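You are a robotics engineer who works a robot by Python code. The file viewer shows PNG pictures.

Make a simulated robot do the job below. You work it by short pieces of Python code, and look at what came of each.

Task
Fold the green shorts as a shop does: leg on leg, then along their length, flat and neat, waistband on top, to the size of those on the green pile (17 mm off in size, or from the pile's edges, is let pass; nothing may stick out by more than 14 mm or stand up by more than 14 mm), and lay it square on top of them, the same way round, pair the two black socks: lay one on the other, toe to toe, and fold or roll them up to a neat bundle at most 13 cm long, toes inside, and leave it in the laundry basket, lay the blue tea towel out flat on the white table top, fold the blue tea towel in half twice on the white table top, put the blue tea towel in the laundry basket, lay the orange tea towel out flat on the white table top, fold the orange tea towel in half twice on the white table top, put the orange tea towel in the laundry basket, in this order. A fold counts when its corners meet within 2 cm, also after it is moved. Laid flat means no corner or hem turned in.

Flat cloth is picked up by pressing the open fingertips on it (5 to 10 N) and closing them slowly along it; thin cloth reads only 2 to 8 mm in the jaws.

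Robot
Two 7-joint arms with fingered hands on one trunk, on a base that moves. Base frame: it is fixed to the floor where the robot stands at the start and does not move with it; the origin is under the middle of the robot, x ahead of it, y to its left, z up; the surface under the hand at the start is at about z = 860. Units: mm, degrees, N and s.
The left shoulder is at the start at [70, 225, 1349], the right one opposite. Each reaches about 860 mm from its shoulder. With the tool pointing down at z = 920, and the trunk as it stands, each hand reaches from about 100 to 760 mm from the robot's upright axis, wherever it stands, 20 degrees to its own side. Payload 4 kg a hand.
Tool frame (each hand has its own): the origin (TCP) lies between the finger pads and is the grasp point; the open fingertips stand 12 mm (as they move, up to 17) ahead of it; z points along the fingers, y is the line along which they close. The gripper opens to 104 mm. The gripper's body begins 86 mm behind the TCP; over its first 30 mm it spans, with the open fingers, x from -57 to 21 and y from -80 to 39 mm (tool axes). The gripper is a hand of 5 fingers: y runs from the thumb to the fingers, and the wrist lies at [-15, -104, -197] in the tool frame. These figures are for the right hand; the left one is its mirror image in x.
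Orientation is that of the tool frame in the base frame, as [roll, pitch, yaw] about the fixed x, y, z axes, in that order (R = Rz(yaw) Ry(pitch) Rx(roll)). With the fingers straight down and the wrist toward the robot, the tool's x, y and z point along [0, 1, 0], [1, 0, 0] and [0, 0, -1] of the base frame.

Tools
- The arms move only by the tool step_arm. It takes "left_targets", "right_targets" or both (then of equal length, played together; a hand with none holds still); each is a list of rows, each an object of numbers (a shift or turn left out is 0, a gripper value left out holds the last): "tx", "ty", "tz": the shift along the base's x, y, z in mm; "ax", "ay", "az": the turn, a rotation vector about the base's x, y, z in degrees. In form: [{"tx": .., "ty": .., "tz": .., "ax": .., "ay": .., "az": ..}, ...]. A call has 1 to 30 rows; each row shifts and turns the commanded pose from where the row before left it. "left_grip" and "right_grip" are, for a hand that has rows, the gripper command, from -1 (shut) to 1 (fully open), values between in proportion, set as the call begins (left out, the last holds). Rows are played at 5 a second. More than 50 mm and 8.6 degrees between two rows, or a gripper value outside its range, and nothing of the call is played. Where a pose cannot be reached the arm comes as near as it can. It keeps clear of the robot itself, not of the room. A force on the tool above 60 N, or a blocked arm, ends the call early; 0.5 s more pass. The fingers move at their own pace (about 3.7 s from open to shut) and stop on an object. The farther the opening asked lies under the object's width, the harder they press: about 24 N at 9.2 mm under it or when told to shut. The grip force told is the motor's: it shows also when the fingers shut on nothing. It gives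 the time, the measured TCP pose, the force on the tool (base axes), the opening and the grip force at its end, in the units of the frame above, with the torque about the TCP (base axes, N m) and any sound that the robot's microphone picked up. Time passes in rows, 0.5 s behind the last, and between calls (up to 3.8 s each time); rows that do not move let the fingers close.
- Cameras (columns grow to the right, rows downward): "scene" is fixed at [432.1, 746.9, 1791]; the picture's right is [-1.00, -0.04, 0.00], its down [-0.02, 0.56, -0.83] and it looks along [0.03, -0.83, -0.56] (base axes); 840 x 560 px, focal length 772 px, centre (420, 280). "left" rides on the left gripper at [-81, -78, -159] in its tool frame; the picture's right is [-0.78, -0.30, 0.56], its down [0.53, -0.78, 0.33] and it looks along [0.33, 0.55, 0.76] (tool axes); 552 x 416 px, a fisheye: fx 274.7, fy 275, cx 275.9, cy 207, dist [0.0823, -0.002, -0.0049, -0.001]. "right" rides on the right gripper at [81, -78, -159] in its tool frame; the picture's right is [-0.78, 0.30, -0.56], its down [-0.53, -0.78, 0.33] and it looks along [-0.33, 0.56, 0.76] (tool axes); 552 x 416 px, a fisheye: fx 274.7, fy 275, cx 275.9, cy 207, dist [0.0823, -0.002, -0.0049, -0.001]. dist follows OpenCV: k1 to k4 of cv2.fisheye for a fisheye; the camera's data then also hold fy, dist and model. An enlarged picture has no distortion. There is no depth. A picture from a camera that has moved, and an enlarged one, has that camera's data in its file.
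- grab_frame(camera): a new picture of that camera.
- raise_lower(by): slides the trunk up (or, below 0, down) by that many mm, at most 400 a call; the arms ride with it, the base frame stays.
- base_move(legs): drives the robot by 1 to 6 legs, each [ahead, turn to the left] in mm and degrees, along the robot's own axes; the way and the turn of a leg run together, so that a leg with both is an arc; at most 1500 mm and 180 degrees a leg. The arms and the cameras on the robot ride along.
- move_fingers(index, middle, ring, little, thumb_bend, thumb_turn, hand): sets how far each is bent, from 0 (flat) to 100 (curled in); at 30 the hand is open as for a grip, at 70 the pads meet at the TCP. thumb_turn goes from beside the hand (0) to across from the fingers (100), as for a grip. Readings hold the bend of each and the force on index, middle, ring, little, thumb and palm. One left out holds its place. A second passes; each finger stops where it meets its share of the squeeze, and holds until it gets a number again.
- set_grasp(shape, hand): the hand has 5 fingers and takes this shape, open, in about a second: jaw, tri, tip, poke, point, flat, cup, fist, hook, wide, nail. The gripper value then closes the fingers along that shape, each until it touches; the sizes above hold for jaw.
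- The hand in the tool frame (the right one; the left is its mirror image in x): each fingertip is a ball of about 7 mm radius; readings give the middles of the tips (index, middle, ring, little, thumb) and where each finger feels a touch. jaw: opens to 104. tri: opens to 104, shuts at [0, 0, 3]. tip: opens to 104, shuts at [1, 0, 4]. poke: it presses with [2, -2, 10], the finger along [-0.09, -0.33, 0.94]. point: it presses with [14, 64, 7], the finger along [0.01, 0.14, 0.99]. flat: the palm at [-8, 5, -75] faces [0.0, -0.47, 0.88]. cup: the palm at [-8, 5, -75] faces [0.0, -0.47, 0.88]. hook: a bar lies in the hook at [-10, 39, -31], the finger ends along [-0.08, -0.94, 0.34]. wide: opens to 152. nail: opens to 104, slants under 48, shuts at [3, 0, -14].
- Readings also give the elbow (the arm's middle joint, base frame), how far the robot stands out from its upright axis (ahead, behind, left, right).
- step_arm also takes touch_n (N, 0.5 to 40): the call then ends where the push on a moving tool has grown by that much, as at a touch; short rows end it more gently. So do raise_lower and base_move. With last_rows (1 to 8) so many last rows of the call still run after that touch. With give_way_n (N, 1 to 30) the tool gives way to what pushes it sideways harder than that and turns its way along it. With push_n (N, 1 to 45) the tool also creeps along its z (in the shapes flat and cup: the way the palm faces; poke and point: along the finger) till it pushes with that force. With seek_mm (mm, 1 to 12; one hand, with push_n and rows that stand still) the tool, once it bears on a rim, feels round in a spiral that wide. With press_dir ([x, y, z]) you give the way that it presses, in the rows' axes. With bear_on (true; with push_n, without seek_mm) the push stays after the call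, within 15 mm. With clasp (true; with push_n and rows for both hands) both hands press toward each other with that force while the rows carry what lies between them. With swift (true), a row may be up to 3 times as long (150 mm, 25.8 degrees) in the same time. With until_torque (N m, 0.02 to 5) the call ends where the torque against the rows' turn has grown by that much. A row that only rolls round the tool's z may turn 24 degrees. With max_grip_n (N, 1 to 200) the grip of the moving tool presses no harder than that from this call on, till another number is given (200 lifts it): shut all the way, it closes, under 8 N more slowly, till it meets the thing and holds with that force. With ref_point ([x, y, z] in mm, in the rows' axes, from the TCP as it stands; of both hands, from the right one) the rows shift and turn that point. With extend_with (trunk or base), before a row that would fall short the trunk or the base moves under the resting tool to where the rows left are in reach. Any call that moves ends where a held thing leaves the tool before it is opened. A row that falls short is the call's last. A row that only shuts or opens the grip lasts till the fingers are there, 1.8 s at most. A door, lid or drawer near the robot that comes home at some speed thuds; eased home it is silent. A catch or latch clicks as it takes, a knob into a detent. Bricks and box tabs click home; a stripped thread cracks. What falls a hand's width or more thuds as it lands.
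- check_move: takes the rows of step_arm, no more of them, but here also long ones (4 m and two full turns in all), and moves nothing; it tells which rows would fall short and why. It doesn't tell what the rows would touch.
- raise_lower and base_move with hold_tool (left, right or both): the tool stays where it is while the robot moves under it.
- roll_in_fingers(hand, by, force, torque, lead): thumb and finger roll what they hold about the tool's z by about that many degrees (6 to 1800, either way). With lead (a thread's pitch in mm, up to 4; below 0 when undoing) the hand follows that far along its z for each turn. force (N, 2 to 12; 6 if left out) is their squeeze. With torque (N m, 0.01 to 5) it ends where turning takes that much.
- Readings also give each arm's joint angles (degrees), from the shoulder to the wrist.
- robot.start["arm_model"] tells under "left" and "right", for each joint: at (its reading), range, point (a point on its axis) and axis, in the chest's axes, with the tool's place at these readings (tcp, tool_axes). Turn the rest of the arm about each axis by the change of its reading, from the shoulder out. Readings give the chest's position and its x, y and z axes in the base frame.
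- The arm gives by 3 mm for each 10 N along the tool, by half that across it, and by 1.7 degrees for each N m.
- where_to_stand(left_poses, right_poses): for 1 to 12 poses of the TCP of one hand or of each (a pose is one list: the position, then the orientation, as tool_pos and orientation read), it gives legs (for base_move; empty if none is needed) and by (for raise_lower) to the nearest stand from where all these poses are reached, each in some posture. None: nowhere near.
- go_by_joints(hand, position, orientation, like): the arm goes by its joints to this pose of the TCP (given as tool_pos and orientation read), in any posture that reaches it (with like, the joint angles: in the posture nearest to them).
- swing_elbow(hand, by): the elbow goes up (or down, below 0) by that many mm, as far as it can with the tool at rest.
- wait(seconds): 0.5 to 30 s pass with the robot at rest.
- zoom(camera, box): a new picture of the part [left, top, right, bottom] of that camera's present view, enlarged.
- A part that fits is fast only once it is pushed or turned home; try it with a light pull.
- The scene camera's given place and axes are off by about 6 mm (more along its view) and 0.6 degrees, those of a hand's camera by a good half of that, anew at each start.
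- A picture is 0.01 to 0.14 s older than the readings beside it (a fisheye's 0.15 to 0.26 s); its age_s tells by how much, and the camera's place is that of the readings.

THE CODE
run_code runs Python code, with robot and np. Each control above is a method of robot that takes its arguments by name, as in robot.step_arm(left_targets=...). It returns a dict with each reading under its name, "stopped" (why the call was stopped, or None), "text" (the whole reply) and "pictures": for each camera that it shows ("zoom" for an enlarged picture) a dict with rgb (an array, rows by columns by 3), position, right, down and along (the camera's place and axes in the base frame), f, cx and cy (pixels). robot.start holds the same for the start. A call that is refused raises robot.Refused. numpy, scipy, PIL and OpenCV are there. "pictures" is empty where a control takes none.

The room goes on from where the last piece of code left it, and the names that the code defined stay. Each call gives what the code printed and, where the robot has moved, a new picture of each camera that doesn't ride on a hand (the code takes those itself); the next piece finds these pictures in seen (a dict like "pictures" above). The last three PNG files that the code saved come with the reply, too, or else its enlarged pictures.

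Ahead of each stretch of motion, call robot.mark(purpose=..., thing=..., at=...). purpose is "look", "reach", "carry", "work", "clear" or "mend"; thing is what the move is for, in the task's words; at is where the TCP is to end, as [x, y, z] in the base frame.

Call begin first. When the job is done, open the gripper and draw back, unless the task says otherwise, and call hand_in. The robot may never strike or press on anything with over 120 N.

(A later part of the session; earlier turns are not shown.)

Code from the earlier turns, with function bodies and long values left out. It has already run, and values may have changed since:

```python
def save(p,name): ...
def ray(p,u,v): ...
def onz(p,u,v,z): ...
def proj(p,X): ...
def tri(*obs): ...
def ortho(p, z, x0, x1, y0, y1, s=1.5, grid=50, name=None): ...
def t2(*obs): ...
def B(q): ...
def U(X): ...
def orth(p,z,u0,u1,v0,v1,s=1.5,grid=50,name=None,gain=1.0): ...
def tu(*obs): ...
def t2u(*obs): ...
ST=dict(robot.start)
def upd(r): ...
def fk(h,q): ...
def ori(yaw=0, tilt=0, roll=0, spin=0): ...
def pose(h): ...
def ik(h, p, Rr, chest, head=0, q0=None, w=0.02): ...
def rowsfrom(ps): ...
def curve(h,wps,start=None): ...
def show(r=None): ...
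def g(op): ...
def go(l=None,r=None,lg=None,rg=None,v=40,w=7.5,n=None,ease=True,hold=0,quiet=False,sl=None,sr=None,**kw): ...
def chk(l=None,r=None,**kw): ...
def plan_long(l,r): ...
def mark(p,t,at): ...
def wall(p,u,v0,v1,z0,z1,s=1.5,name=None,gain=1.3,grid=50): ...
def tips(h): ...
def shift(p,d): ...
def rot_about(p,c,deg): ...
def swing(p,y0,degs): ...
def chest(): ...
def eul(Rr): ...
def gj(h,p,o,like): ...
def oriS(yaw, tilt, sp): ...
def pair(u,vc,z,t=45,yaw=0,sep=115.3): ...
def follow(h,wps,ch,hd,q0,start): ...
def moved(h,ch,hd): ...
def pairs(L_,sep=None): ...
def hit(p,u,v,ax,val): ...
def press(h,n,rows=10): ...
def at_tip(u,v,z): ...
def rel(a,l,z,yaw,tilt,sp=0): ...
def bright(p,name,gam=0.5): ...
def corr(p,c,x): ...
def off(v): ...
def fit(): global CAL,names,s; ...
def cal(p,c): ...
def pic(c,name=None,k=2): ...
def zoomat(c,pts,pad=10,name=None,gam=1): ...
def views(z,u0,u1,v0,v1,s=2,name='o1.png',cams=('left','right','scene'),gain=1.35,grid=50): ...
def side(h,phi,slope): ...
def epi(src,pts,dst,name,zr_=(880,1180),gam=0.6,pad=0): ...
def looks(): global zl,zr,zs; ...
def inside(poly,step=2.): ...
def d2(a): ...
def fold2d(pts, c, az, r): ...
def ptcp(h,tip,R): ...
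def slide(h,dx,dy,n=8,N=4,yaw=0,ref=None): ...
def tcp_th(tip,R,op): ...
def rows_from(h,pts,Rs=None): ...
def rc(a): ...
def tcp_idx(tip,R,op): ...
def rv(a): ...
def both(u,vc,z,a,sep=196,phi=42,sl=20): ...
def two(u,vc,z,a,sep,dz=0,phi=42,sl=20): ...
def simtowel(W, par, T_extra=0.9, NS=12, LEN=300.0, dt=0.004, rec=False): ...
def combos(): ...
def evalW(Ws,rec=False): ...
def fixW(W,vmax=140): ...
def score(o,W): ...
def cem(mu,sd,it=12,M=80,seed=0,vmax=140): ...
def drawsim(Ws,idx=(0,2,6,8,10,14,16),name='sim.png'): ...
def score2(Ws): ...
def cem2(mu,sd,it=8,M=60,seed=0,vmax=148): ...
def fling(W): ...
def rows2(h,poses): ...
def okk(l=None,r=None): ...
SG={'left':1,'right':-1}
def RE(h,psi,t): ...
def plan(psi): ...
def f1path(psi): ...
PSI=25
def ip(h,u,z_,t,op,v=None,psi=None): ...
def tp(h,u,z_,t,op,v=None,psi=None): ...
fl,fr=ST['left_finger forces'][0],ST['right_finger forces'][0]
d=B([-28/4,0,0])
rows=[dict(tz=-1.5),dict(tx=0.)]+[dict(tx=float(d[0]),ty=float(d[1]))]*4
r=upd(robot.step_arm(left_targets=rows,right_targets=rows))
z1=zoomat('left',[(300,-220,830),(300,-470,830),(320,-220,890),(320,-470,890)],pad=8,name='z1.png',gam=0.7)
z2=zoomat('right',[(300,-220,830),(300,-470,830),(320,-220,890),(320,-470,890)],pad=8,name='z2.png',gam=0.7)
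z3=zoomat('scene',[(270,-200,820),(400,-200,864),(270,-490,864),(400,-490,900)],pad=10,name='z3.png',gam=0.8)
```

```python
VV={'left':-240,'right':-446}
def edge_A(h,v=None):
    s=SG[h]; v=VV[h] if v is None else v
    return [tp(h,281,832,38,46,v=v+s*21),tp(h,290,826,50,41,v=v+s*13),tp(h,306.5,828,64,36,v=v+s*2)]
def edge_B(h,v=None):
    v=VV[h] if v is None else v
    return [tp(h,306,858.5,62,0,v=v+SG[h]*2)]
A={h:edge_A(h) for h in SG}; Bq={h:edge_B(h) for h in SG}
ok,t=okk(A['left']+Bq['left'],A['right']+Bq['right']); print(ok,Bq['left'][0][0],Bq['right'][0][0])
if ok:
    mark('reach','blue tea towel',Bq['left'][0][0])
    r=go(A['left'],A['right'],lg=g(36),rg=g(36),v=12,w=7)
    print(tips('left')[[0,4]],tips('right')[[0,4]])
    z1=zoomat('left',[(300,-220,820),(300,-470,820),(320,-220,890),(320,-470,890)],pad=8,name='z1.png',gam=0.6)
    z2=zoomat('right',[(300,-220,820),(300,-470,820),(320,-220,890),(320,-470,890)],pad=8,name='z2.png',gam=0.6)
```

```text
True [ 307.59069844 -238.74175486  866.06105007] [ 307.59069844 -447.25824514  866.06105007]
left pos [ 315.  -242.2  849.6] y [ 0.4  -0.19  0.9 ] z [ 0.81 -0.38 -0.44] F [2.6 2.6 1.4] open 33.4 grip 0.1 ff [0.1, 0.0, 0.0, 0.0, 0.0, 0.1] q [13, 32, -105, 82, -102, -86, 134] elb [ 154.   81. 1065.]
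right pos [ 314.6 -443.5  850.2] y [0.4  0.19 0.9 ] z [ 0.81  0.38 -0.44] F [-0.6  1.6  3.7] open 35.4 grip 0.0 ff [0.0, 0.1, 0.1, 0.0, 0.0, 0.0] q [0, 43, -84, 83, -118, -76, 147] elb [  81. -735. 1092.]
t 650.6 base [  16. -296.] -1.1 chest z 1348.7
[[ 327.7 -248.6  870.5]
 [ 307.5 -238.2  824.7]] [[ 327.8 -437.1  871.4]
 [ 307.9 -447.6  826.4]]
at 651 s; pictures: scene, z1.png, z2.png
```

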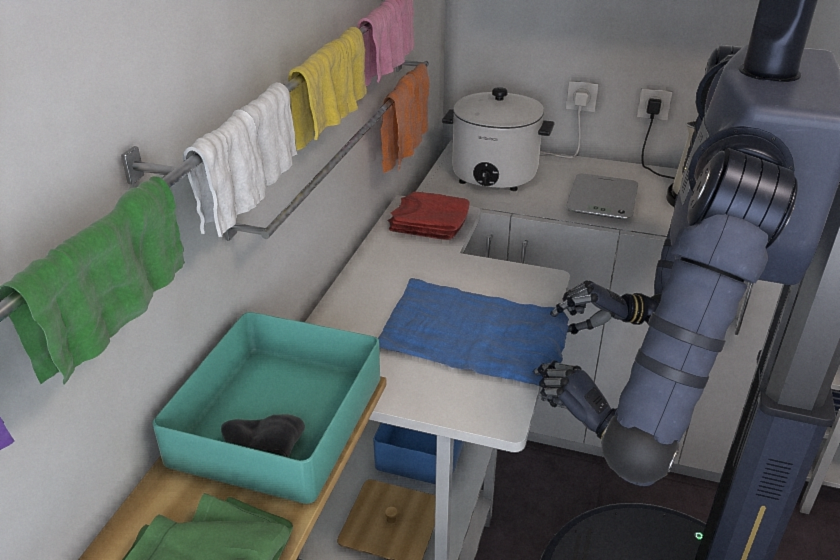

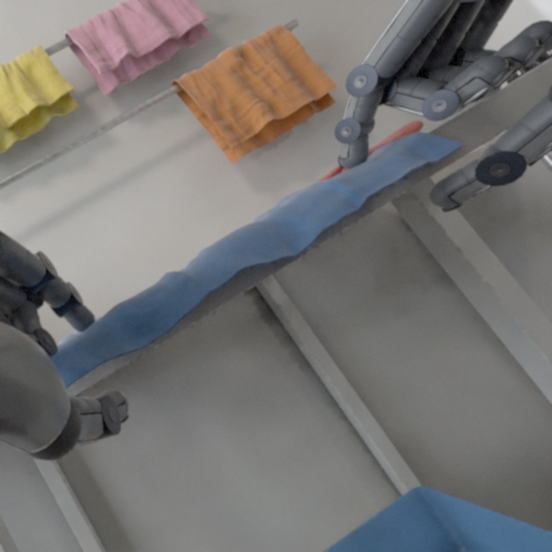

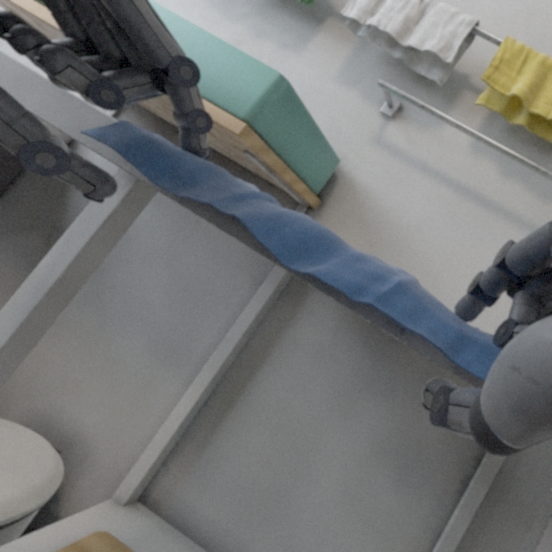

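```python
Bq={h:[tp(h,306.5,858,62,0,v=VV[h]+SG[h]*1)] for h in SG}
r=go(Bq['left'],Bq['right'],lg=-1,rg=-1,n=6,ease=False,hold=3,max_grip_n=15)
print(tips('left')[[0,4]],tips('right')[[0,4]])
z1=zoomat('left',[(290,-220,840),(290,-470,840),(320,-220,890),(320,-470,890)],pad=8,name='z1.png',gam=0.6)
z2=zoomat('right',[(290,-220,840),(290,-470,840),(320,-220,890),(320,-470,890)],pad=8,name='z2.png',gam=0.6)
z3=zoomat('scene',[(270,-200,820),(400,-200,864),(270,-490,864),(400,-490,900)],pad=10,name='z3.png',gam=0.8)
```

```text
left pos [ 307.7 -239.7  866.2] y [ 0.43 -0.2   0.88] z [ 0.8  -0.37 -0.47] F [ 3.2  0.9 -0.5] open 0.0 grip 14.8 ff [0.1, 0.0, 0.0, 0.1, 0.0, 0.1] q [13, 35, -106, 89, -101, -84, 130] elb [ 152.   96. 1074.]
right pos [ 307.9 -446.7  865.7] y [0.42 0.2  0.88] z [ 0.8   0.38 -0.47] F [1.  2.8 3.6] open 0.0 grip 14.7 ff [0.0, 0.0, 0.0, 0.0, 0.1, 0.1] q [0, 46, -84, 89, -117, -74, 144] elb [  77. -750. 1105.]
t 652.9 base [  16. -296.] -1.1 chest z 1348.8
[[ 314.2 -244.5  870.2]
 [ 308.7 -239.5  858.3]] [[ 312.2 -443.1  867.5]
 [ 308.3 -447.2  857. ]]
at 653 s; pictures: scene, z1.png, z2.png, z3.png
```

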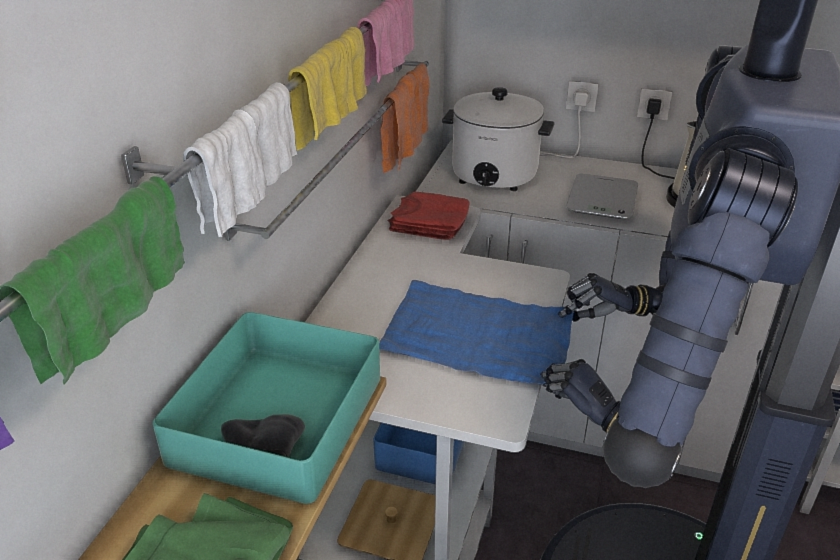

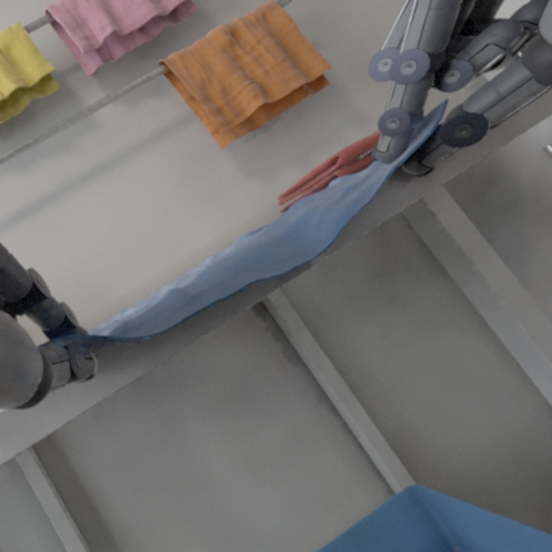

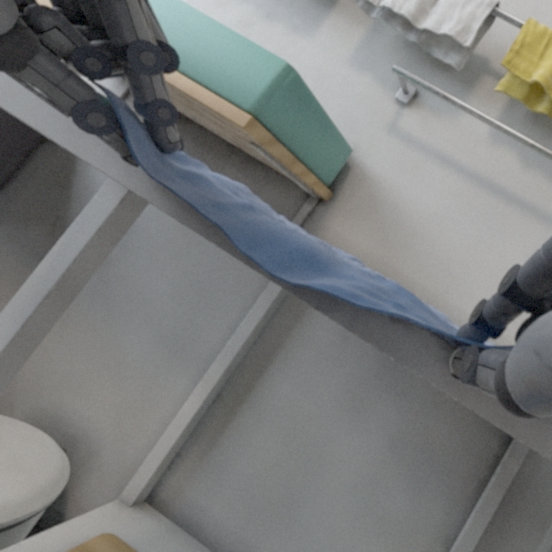

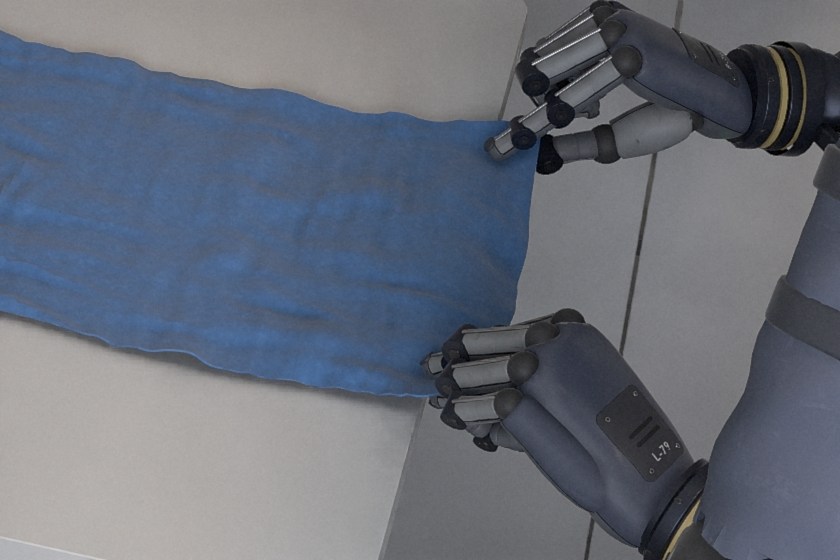

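```python
RG={h:RE(h,PSI,62) for h in SG}
def fp(u,z_,a,dv=0.,dU=0.,sp=0.):
    return [(np.array([u-SG[h]*dU/2,VG[h]+dv+SG[h]*sp/2,z_]),rv(a)@RG[h]) for h in ('left','right')]
VG={'left':-239.7,'right':-446.7}
wp=[fp(316,882,5,0,0,1),fp(375,945,30,-3,0,2),fp(440,1004,55,-6,2,2),fp(472,1010,66,-8,3,2),fp(520,982,78,-10,4,2)]
Wl=[w_[0] for w_ in wp]; Wr=[w_[1] for w_ in wp]
ok,t=okk(Wl,Wr); print(ok)
if ok:
    mark('work','blue tea towel',(620,-254,880))
    r=go(Wl,Wr,v=24,w=6)
    ps=pic('scene'); pl=pic('left','l.png'); pr=pic('right','r.png')
    z3=zoomat('scene',[(420,-200,860),(680,-200,860),(420,-490,1000),(680,-490,900)],pad=10,name='z3.png',gam=0.8)
```

```text
True
left pos [ 517.3 -248.7  981.5] y [ 0.95 -0.2  -0.23] z [-0.29 -0.37 -0.88] F [ 0.5  0.2 -0.3] open 0.0 grip 7.3 ff [0.1, 0.0, 0.0, 0.2, 0.0, 0.0] q [68, 42, -94, 103, 59, -45, 70] elb [ 334.  124. 1252.]
right pos [ 522.  -457.8  981.3] y [ 0.95  0.2  -0.23] z [-0.3   0.37 -0.88] F [0.2 2.3 0.8] open 0.0 grip 14.8 ff [0.0, 0.0, 0.1, 0.1, 0.0, 0.0] q [64, 52, -87, 101, 73, -43, 48] elb [ 273. -779. 1256.]
t 657.2 base [  16. -296.] -1.1 chest z 1348.2
at 658 s; pictures: scene, l.png, r.png, z3.png
```

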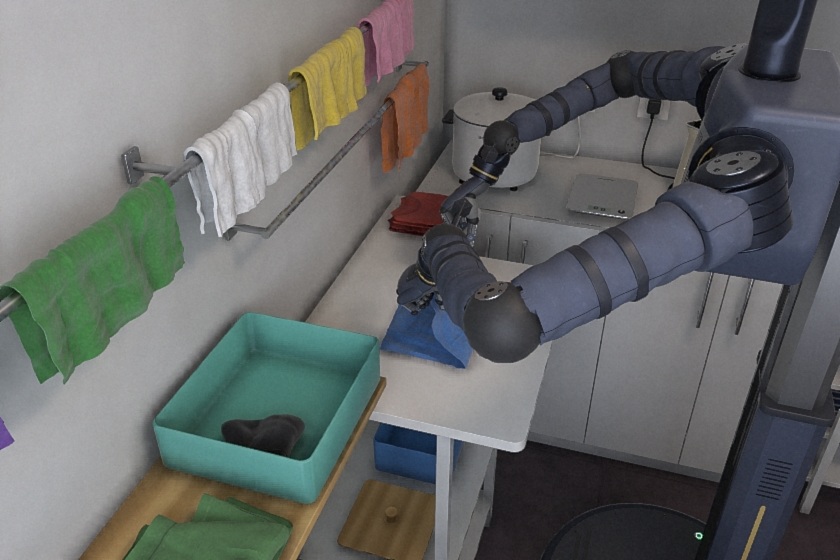

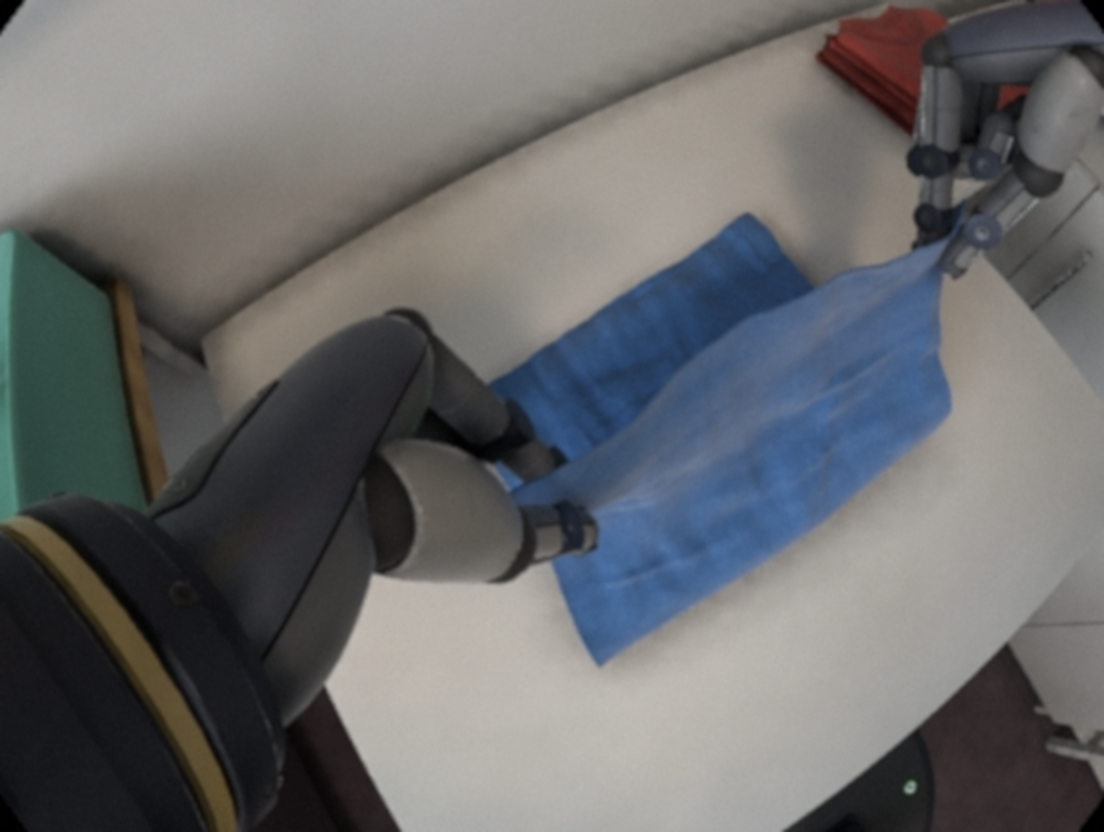

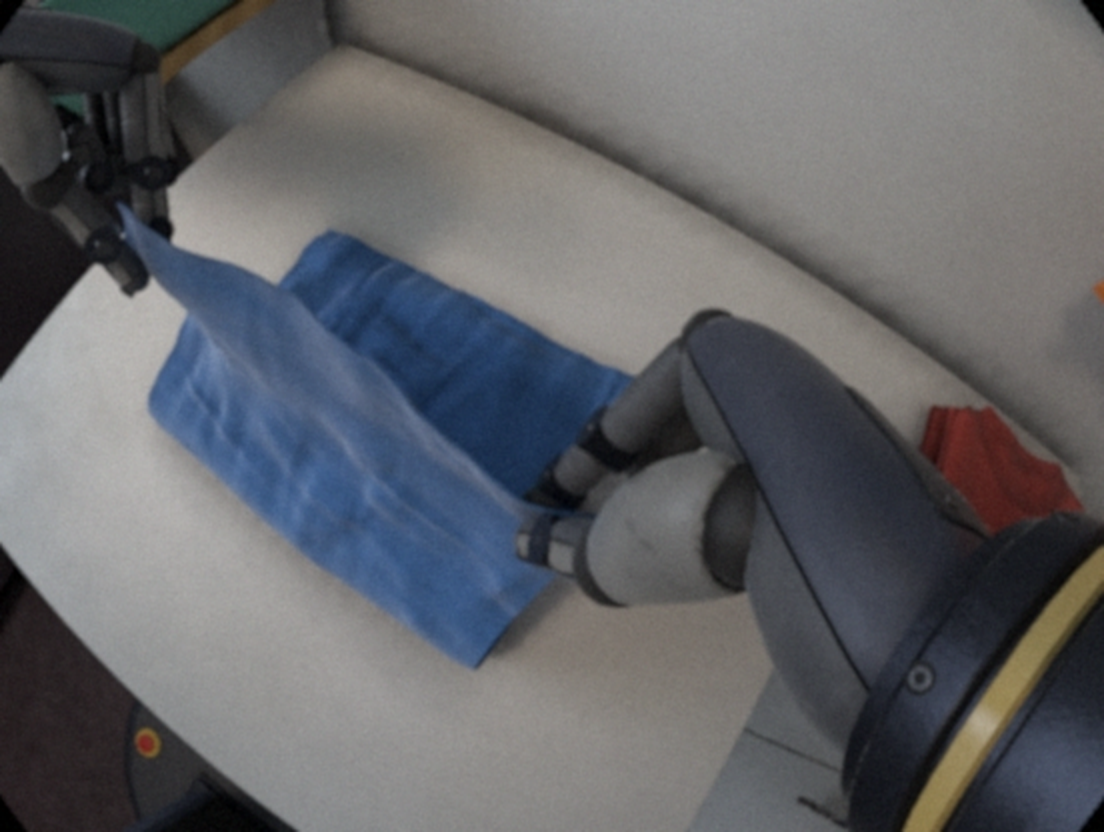

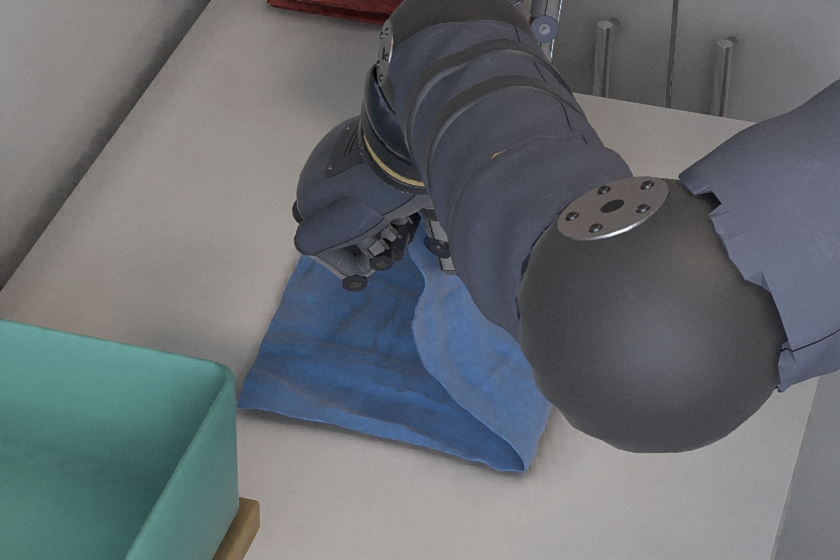

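```python
print('fold L',tu((pl,601/2,664/2),(pr,150/2,407/2),(z3,529,467)))
print('fold R',t2u((pl,950,407),(pr,476,667)))
print('far L',tu((pr,332/2,231/2),(z3,238,406)))
print('far R',hit(pl,748/2,213/2,2,864))
pts=[(238,406),(290,414),(350,428),(420,446),(470,460),(500,470),(520,472),(527,466),(518,453),(495,432),(460,405),(430,372),(416,345),(413,320),(420,295),(424,280),(418,265),(409,253)]
E=np.array([hit(z3,u,v,1,-230) for u,v in pts]); print(E[:,[0,2]].tolist()); print(np.round(np.cumsum(np.linalg.norm(np.diff(E,axis=0),axis=1))))
print(tips('left')[[0,4]],tips('right')[[0,4]])
z1=zoomat('right',[pose('left')[0]+[30,30,40],pose('left')[0]-[30,30,30]],pad=15,name='z1.png',gam=0.6)
z2=zoomat('left',[pose('right')[0]+[30,-30,40],pose('right')[0]-[30,-30,30]],pad=15,name='z2.png',gam=0.6)
```

```text
fold L (array([ 458.2, -223.9,  872.9]), [1.4, 3.4, 2.8])
fold R (array([ 458.4, -469.6,  894.7]), [1.1, 1.1])
far L (array([ 626.9, -234. ,  863.9]), [0.3, 0.3])
far R [ 646. -473.  864.]
[[626.0, 867.0], [595.0, 869.0], [560.0, 868.0], [519.0, 866.0], [490.0, 863.0], [473.0, 860.0], [462.0, 862.0], [458.0, 867.0], [463.0, 875.0], [477.0, 886.0], [497.0, 900.0], [514.0, 919.0], [522.0, 935.0], [524.0, 952.0], [520.0, 969.0], [518.0, 979.0], [522.0, 988.0], [527.0, 995.0]]
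[ 31.  66. 107. 136. 154. 165. 171. 181. 198. 223. 248. 266. 283. 301. 311. 321. 329.]
[[ 520.5 -254.8  977.2]
 [ 508.3 -248.1  978.9]] [[ 524.4 -453.5  977.6]
 [ 513.1 -460.   978.6]]
at 658 s; pictures: z1.png, z2.png
```

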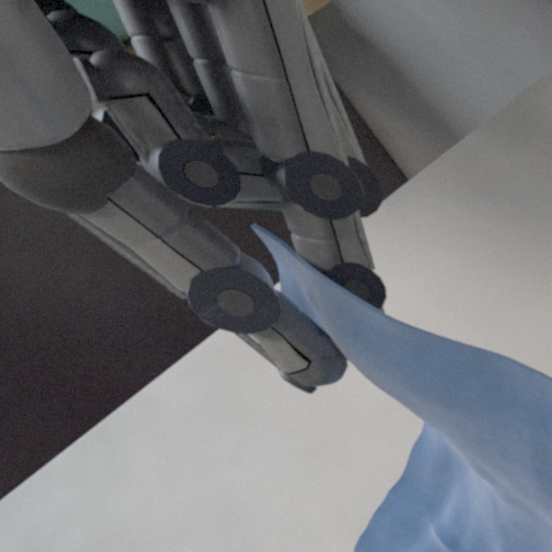

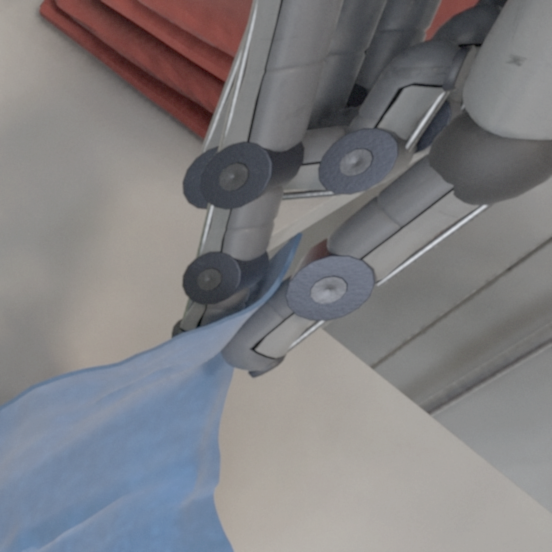

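```python
zl=zoomat('left',[(440,-470,860),(660,-480,860),(540,-470,1000),(440,-420,860)],pad=10,name='z1.png',gam=0.7)
zr=zoomat('right',[(440,-480,860),(540,-480,860),(540,-470,980),(440,-400,860)],pad=10,name='z2.png',gam=0.7)
for z_ in (865,870,880,890): print(z_,hit(pr,476/2,667/2,2,z_),hit(pl,601/2,664/2,2,z_))
for uv in [(940,275),(939,320),(940,355),(948,385),(950,405),(945,417)]: print(hit(pl,uv[0]/2,uv[1]/2,1,-470))
for k in np.linspace(0,1,6): 
    pass
```

```text
865 [ 454. -471.  865.] [ 457. -225.  865.]
870 [ 454. -470.  870.] [ 458. -225.  870.]
880 [ 455. -470.  880.] [ 459. -226.  880.]
890 [ 457. -470.  890.] [ 459. -226.  890.]
[ 517. -470.  956.]
[ 501. -470.  933.]
[ 487. -470.  916.]
[ 471. -470.  905.]
[ 460. -470.  895.]
[ 456. -470.  884.]
at 658 s; pictures: z1.png, z2.png
```

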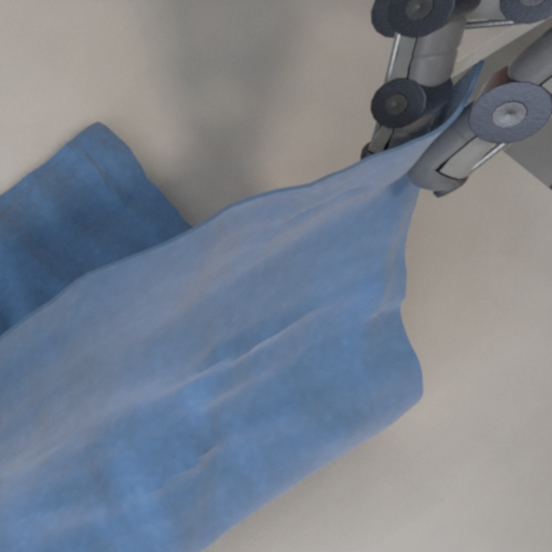

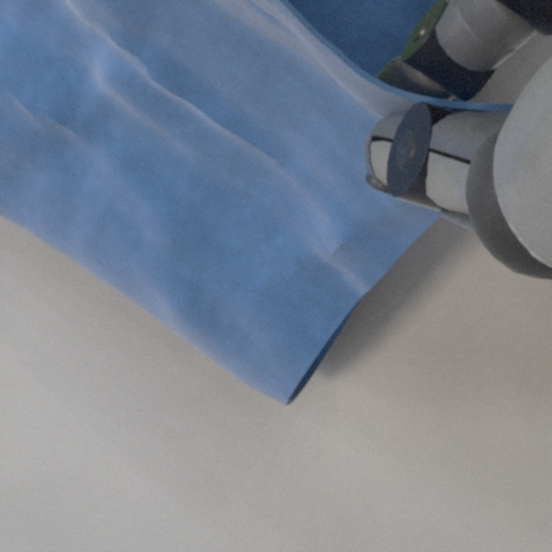

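```python
def fq(ul,vl,ur,vr,z_,a): return [(np.array([ul,vl,z_],float),rv(a)@RG['left']),(np.array([ur,vr,z_],float),rv(a)@RG['right'])]
wp=[fq(566,-250,581,-458,938,92),fq(603,-251,621,-458,888,106)]
Wl=[w_[0] for w_ in wp]; Wr=[w_[1] for w_ in wp]
ok,t=okk(Wl,Wr); print(ok,t[:300] if not ok else '')
if ok:
    r=go(Wl,Wr,v=18,w=5)
    print(tips('left')[[0,4]],tips('right')[[0,4]])
    views(866,430,690,-500,-190,s=2,name='o1.png')
    ps=pic('scene'); pl=pic('left','l.png'); pr=pic('right','r.png')
```

```text
False right hand would fall short: row 4 (row 4: the arm is stretched; short by 9.0 mm and 2.0 degrees; the last pose is in reach with the trunk moved by -50.0 mm; with extend_with the robot looks for a place from which the rows are in reach)
left fingertips at the last pose, as now bent (base frame): [[5
at 658 s; pictures: scene
```

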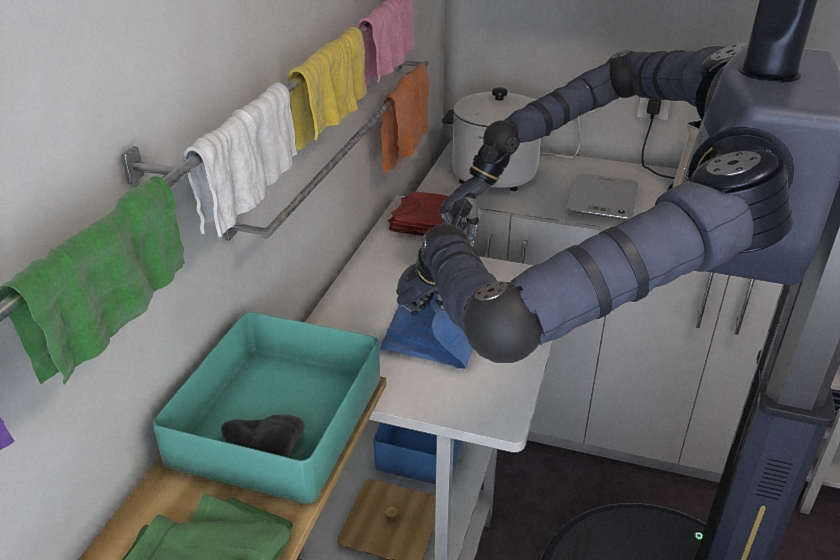

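```python
for a in (98,95,92):
    wp=[fq(566,-250,581,-458,938,88),fq(603,-251,621,-458,888,a)]
    rel=[fq(608,-251,627,-458,881,a),fq(632,-236,651,-473,886,a-5),fq(645,-224,664,-485,905,a-12)]
    ok,t=okk([w_[0] for w_ in wp+rel],[w_[1] for w_ in wp+rel]); print(a,ok,t[:200] if not ok else '')
    if ok: break
if ok:
    AF=a
    r=go([w_[0] for w_ in wp],[w_[1] for w_ in wp],v=18,w=5)
    print(tips('left')[[0,4]],tips('right')[[0,4]])
    views(866,430,690,-500,-190,s=2,name='o1.png')
    ps=pic('scene'); pl=pic('left','l.png'); pr=pic('right','r.png')
```

```text
98 True 
left pos [ 603.4 -250.7  887.6] y [ 0.82 -0.2  -0.54] z [-0.57 -0.37 -0.73] F [-0.  -0.6  1.6] open 0.0 grip 6.5 ff [0.0, 0.1, 0.0, 0.1, 0.0, 0.0] q [62, 16, -86, 45, 97, -56, 24] elb [ 377.   -9. 1200.]
right pos [ 620.5 -458.1  888.2] y [ 0.81  0.19 -0.55] z [-0.58  0.37 -0.73] F [ 1.9  2.1 -0.5] open 0.0 grip 15.3 ff [0.0, 0.1, 0.0, 0.1, 0.1, 0.1] q [62, 18, -80, 31, 101, -63, 6] elb [ 365. -613. 1203.]
t 660.4 base [  16. -296.] -1.1 chest z 1348.2
[[ 605.  -254.8  883.2]
 [ 593.  -249.9  889. ]] [[ 620.8 -454.7  884.5]
 [ 613.3 -461.9  887.6]]
at 660 s; pictures: scene, o1.png, l.png, r.png
```

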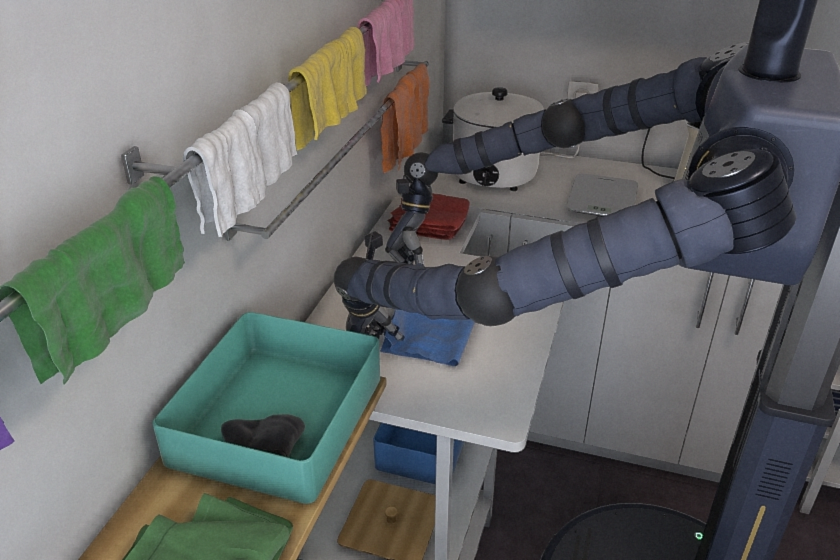

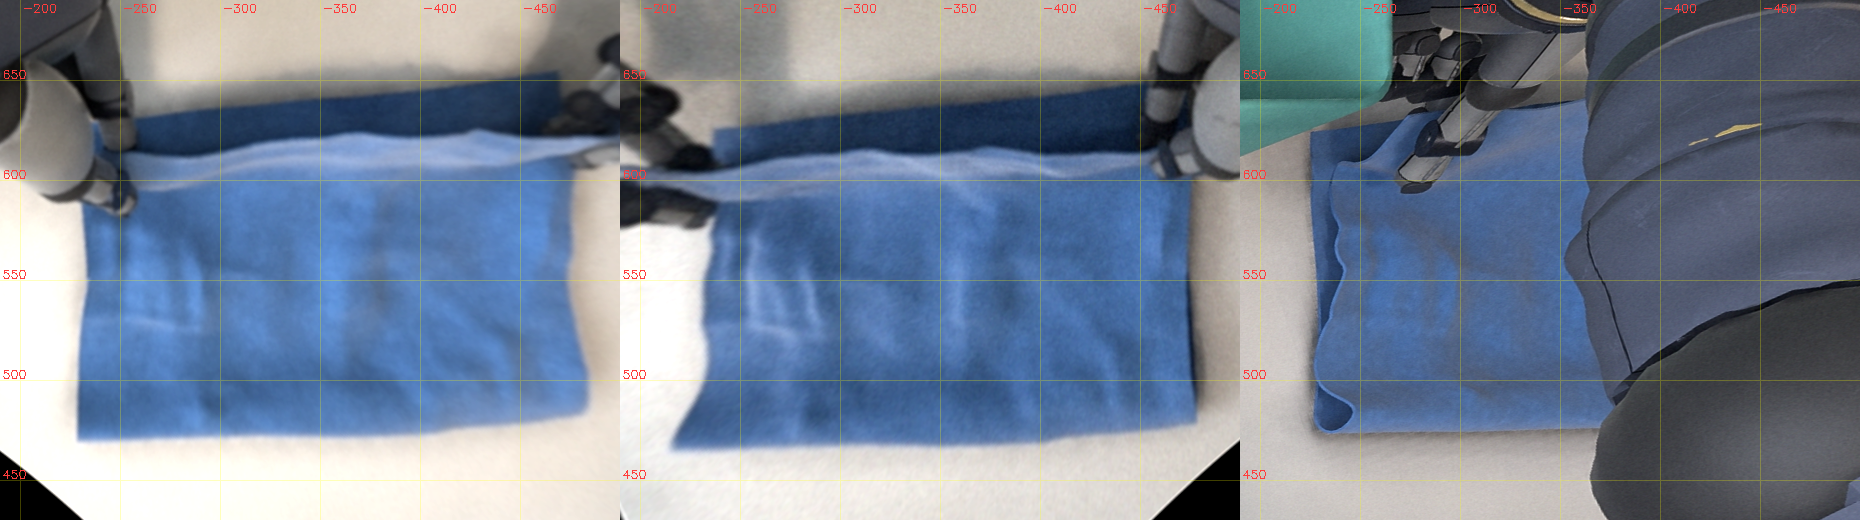

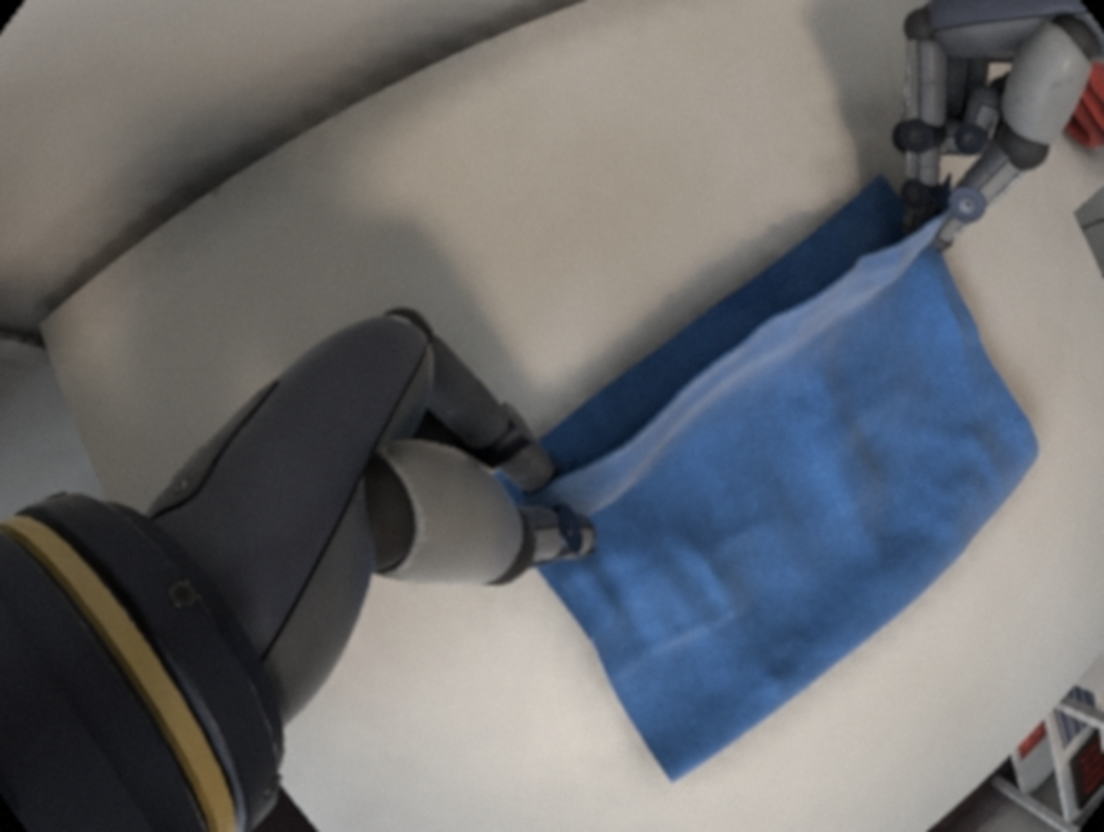

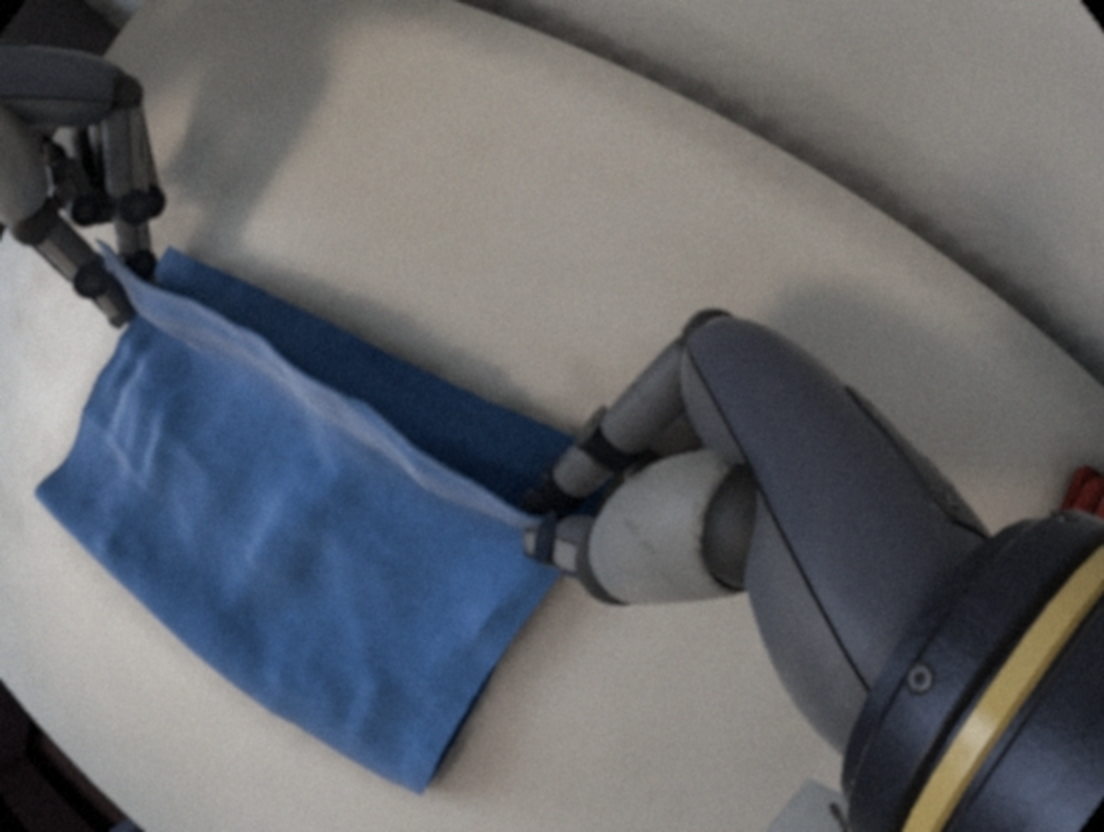

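```python
z1=zoomat('right',[(560,-225,860),(650,-225,860),(620,-225,925),(600,-280,860)],pad=12,name='z1.png',gam=0.6)
z2=zoomat('left',[(580,-475,860),(670,-475,860),(640,-475,925),(620,-420,860)],pad=12,name='z2.png',gam=0.6)
z3=zoomat('scene',[(460,-220,860),(650,-220,860),(620,-260,930)],pad=10,name='z3.png',gam=0.7)
```

```text
at 660 s; pictures: z1.png, z2.png, z3.png
```

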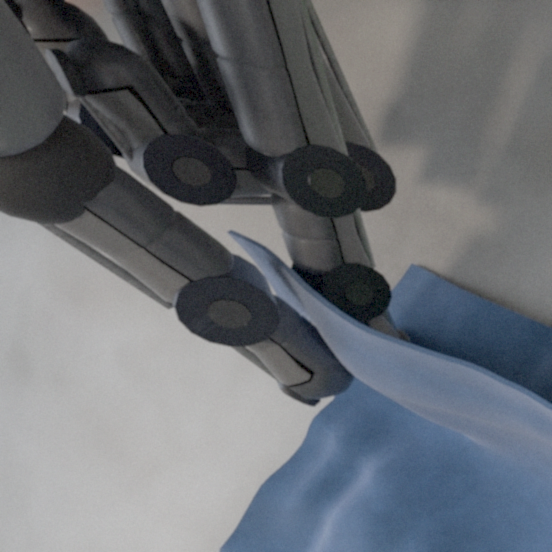

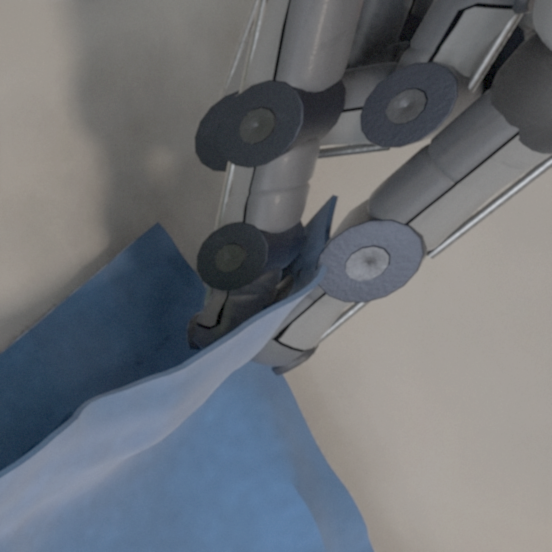

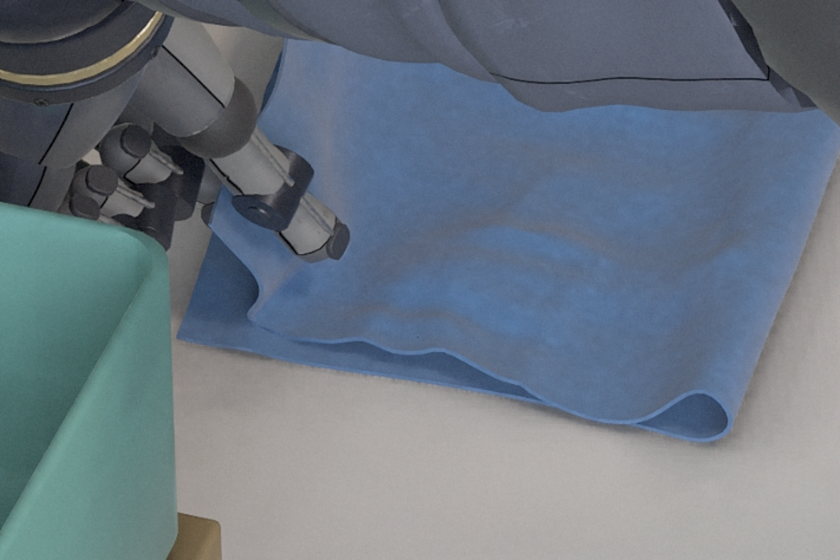

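```python
cL=tu((z1,230,232),(z3,211,226)); print('flap corner L',cL)
print('far L',tu((z1,412,264),(z3,178,338)))
pts=[(729,422),(724,402),(708,392),(685,399),(655,416),(620,422),(570,412),(525,386),(480,370),(440,351),(400,352),(360,340),(310,339),(265,330),(250,315),(258,295),(252,275),(232,250),(211,226)]
vs=np.interp(range(len(pts)),[0,5,13,18],[-227,-229,-235,cL[0][1]])
E=np.array([hit(z3,u,v,1,vv) for (u,v),vv in zip(pts,vs)]); print(E[:,[0,2]].tolist()); print(np.round(np.cumsum(np.linalg.norm(np.diff(E,axis=0),axis=1))))
print('far R',hit(z2,159,222,2,862),'flap corner R',[hit(z2,334,196,1,v).tolist() for v in (-470,-476,-482)])
print([hit(z2,u,v,1,-474).tolist() for u,v in [(283,374),(300,410),(325,460),(360,510),(372,550)]])
```

```text
flap corner L (array([ 614.4, -230.5,  902.1]), [0.6, 0.6])
far L (array([ 625.2, -231.6,  860.6]), [0.5, 0.5])
[[472.0, 875.0], [474.0, 881.0], [478.0, 883.0], [484.0, 878.0], [492.0, 870.0], [502.0, 865.0], [516.0, 865.0], [528.0, 870.0], [541.0, 871.0], [552.0, 874.0], [563.0, 871.0], [575.0, 871.0], [589.0, 867.0], [602.0, 867.0], [606.0, 871.0], [603.0, 880.0], [605.0, 887.0], [610.0, 895.0], [615.0, 902.0]]
[  6.  11.  19.  30.  41.  55.  68.  81.  93. 104. 116. 131. 144. 150. 159. 167. 176. 185.]
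far R [ 654. -474.  862.] flap corner R [[637.0, -470.0, 903.0], [637.0, -476.0, 898.0], [637.0, -482.0, 893.0]]
[[605.0, -474.0, 869.0], [595.0, -474.0, 868.0], [581.0, -474.0, 867.0], [566.0, -474.0, 869.0], [554.0, -474.0, 866.0]]
at 660 s; pictures: none, as the robot has not moved
```

```python
wp=[fq(560,-250,578,-457,938,88),fq(510,-249,525,-456,982,76),fq(460,-247,476,-454,1008,63),fq(480,-248,502,-455,992,70),fq(512,-249,542,-455,962,82)]
Wl=[w_[0] for w_ in wp]; Wr=[w_[1] for w_ in wp]
ok,t=okk(Wl,Wr); print(ok,t[:300] if not ok else '')
if ok:
    mark('mend','blue tea towel',(586,-251,888))
    r=go(Wl,Wr,v=24,w=6)
    views(864,430,690,-500,-190,s=2,name='o1.png')
    z3=zoomat('scene',[(440,-220,860),(650,-220,860),(520,-260,990)],pad=10,name='z3.png',gam=0.7)
    ps=pic('scene'); pl=pic('left'); pr=pic('right','r.png')
```

```text
True 
left pos [ 511.5 -249.8  962.5] y [ 0.93 -0.2  -0.3 ] z [-0.36 -0.37 -0.86] F [-0.4  0.1  0.8] open 0.0 grip 6.7 ff [0.0, 0.0, 0.0, 0.0, 0.1, 0.1] q [70, 40, -98, 99, 65, -43, 68] elb [ 342.  115. 1255.]
right pos [ 541.7 -454.9  962.6] y [ 0.93  0.2  -0.3 ] z [-0.35  0.38 -0.86] F [0.1 1.2 0.3] open 0.0 grip 14.8 ff [0.1, 0.0, 0.0, 0.0, 0.1, 0.1] q [67, 48, -91, 91, 82, -42, 41] elb [ 296. -760. 1255.]
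t 663.6 base [  16. -296.] -1.1 chest z 1348.6
at 664 s; pictures: scene, o1.png, z3.png, r.png
```

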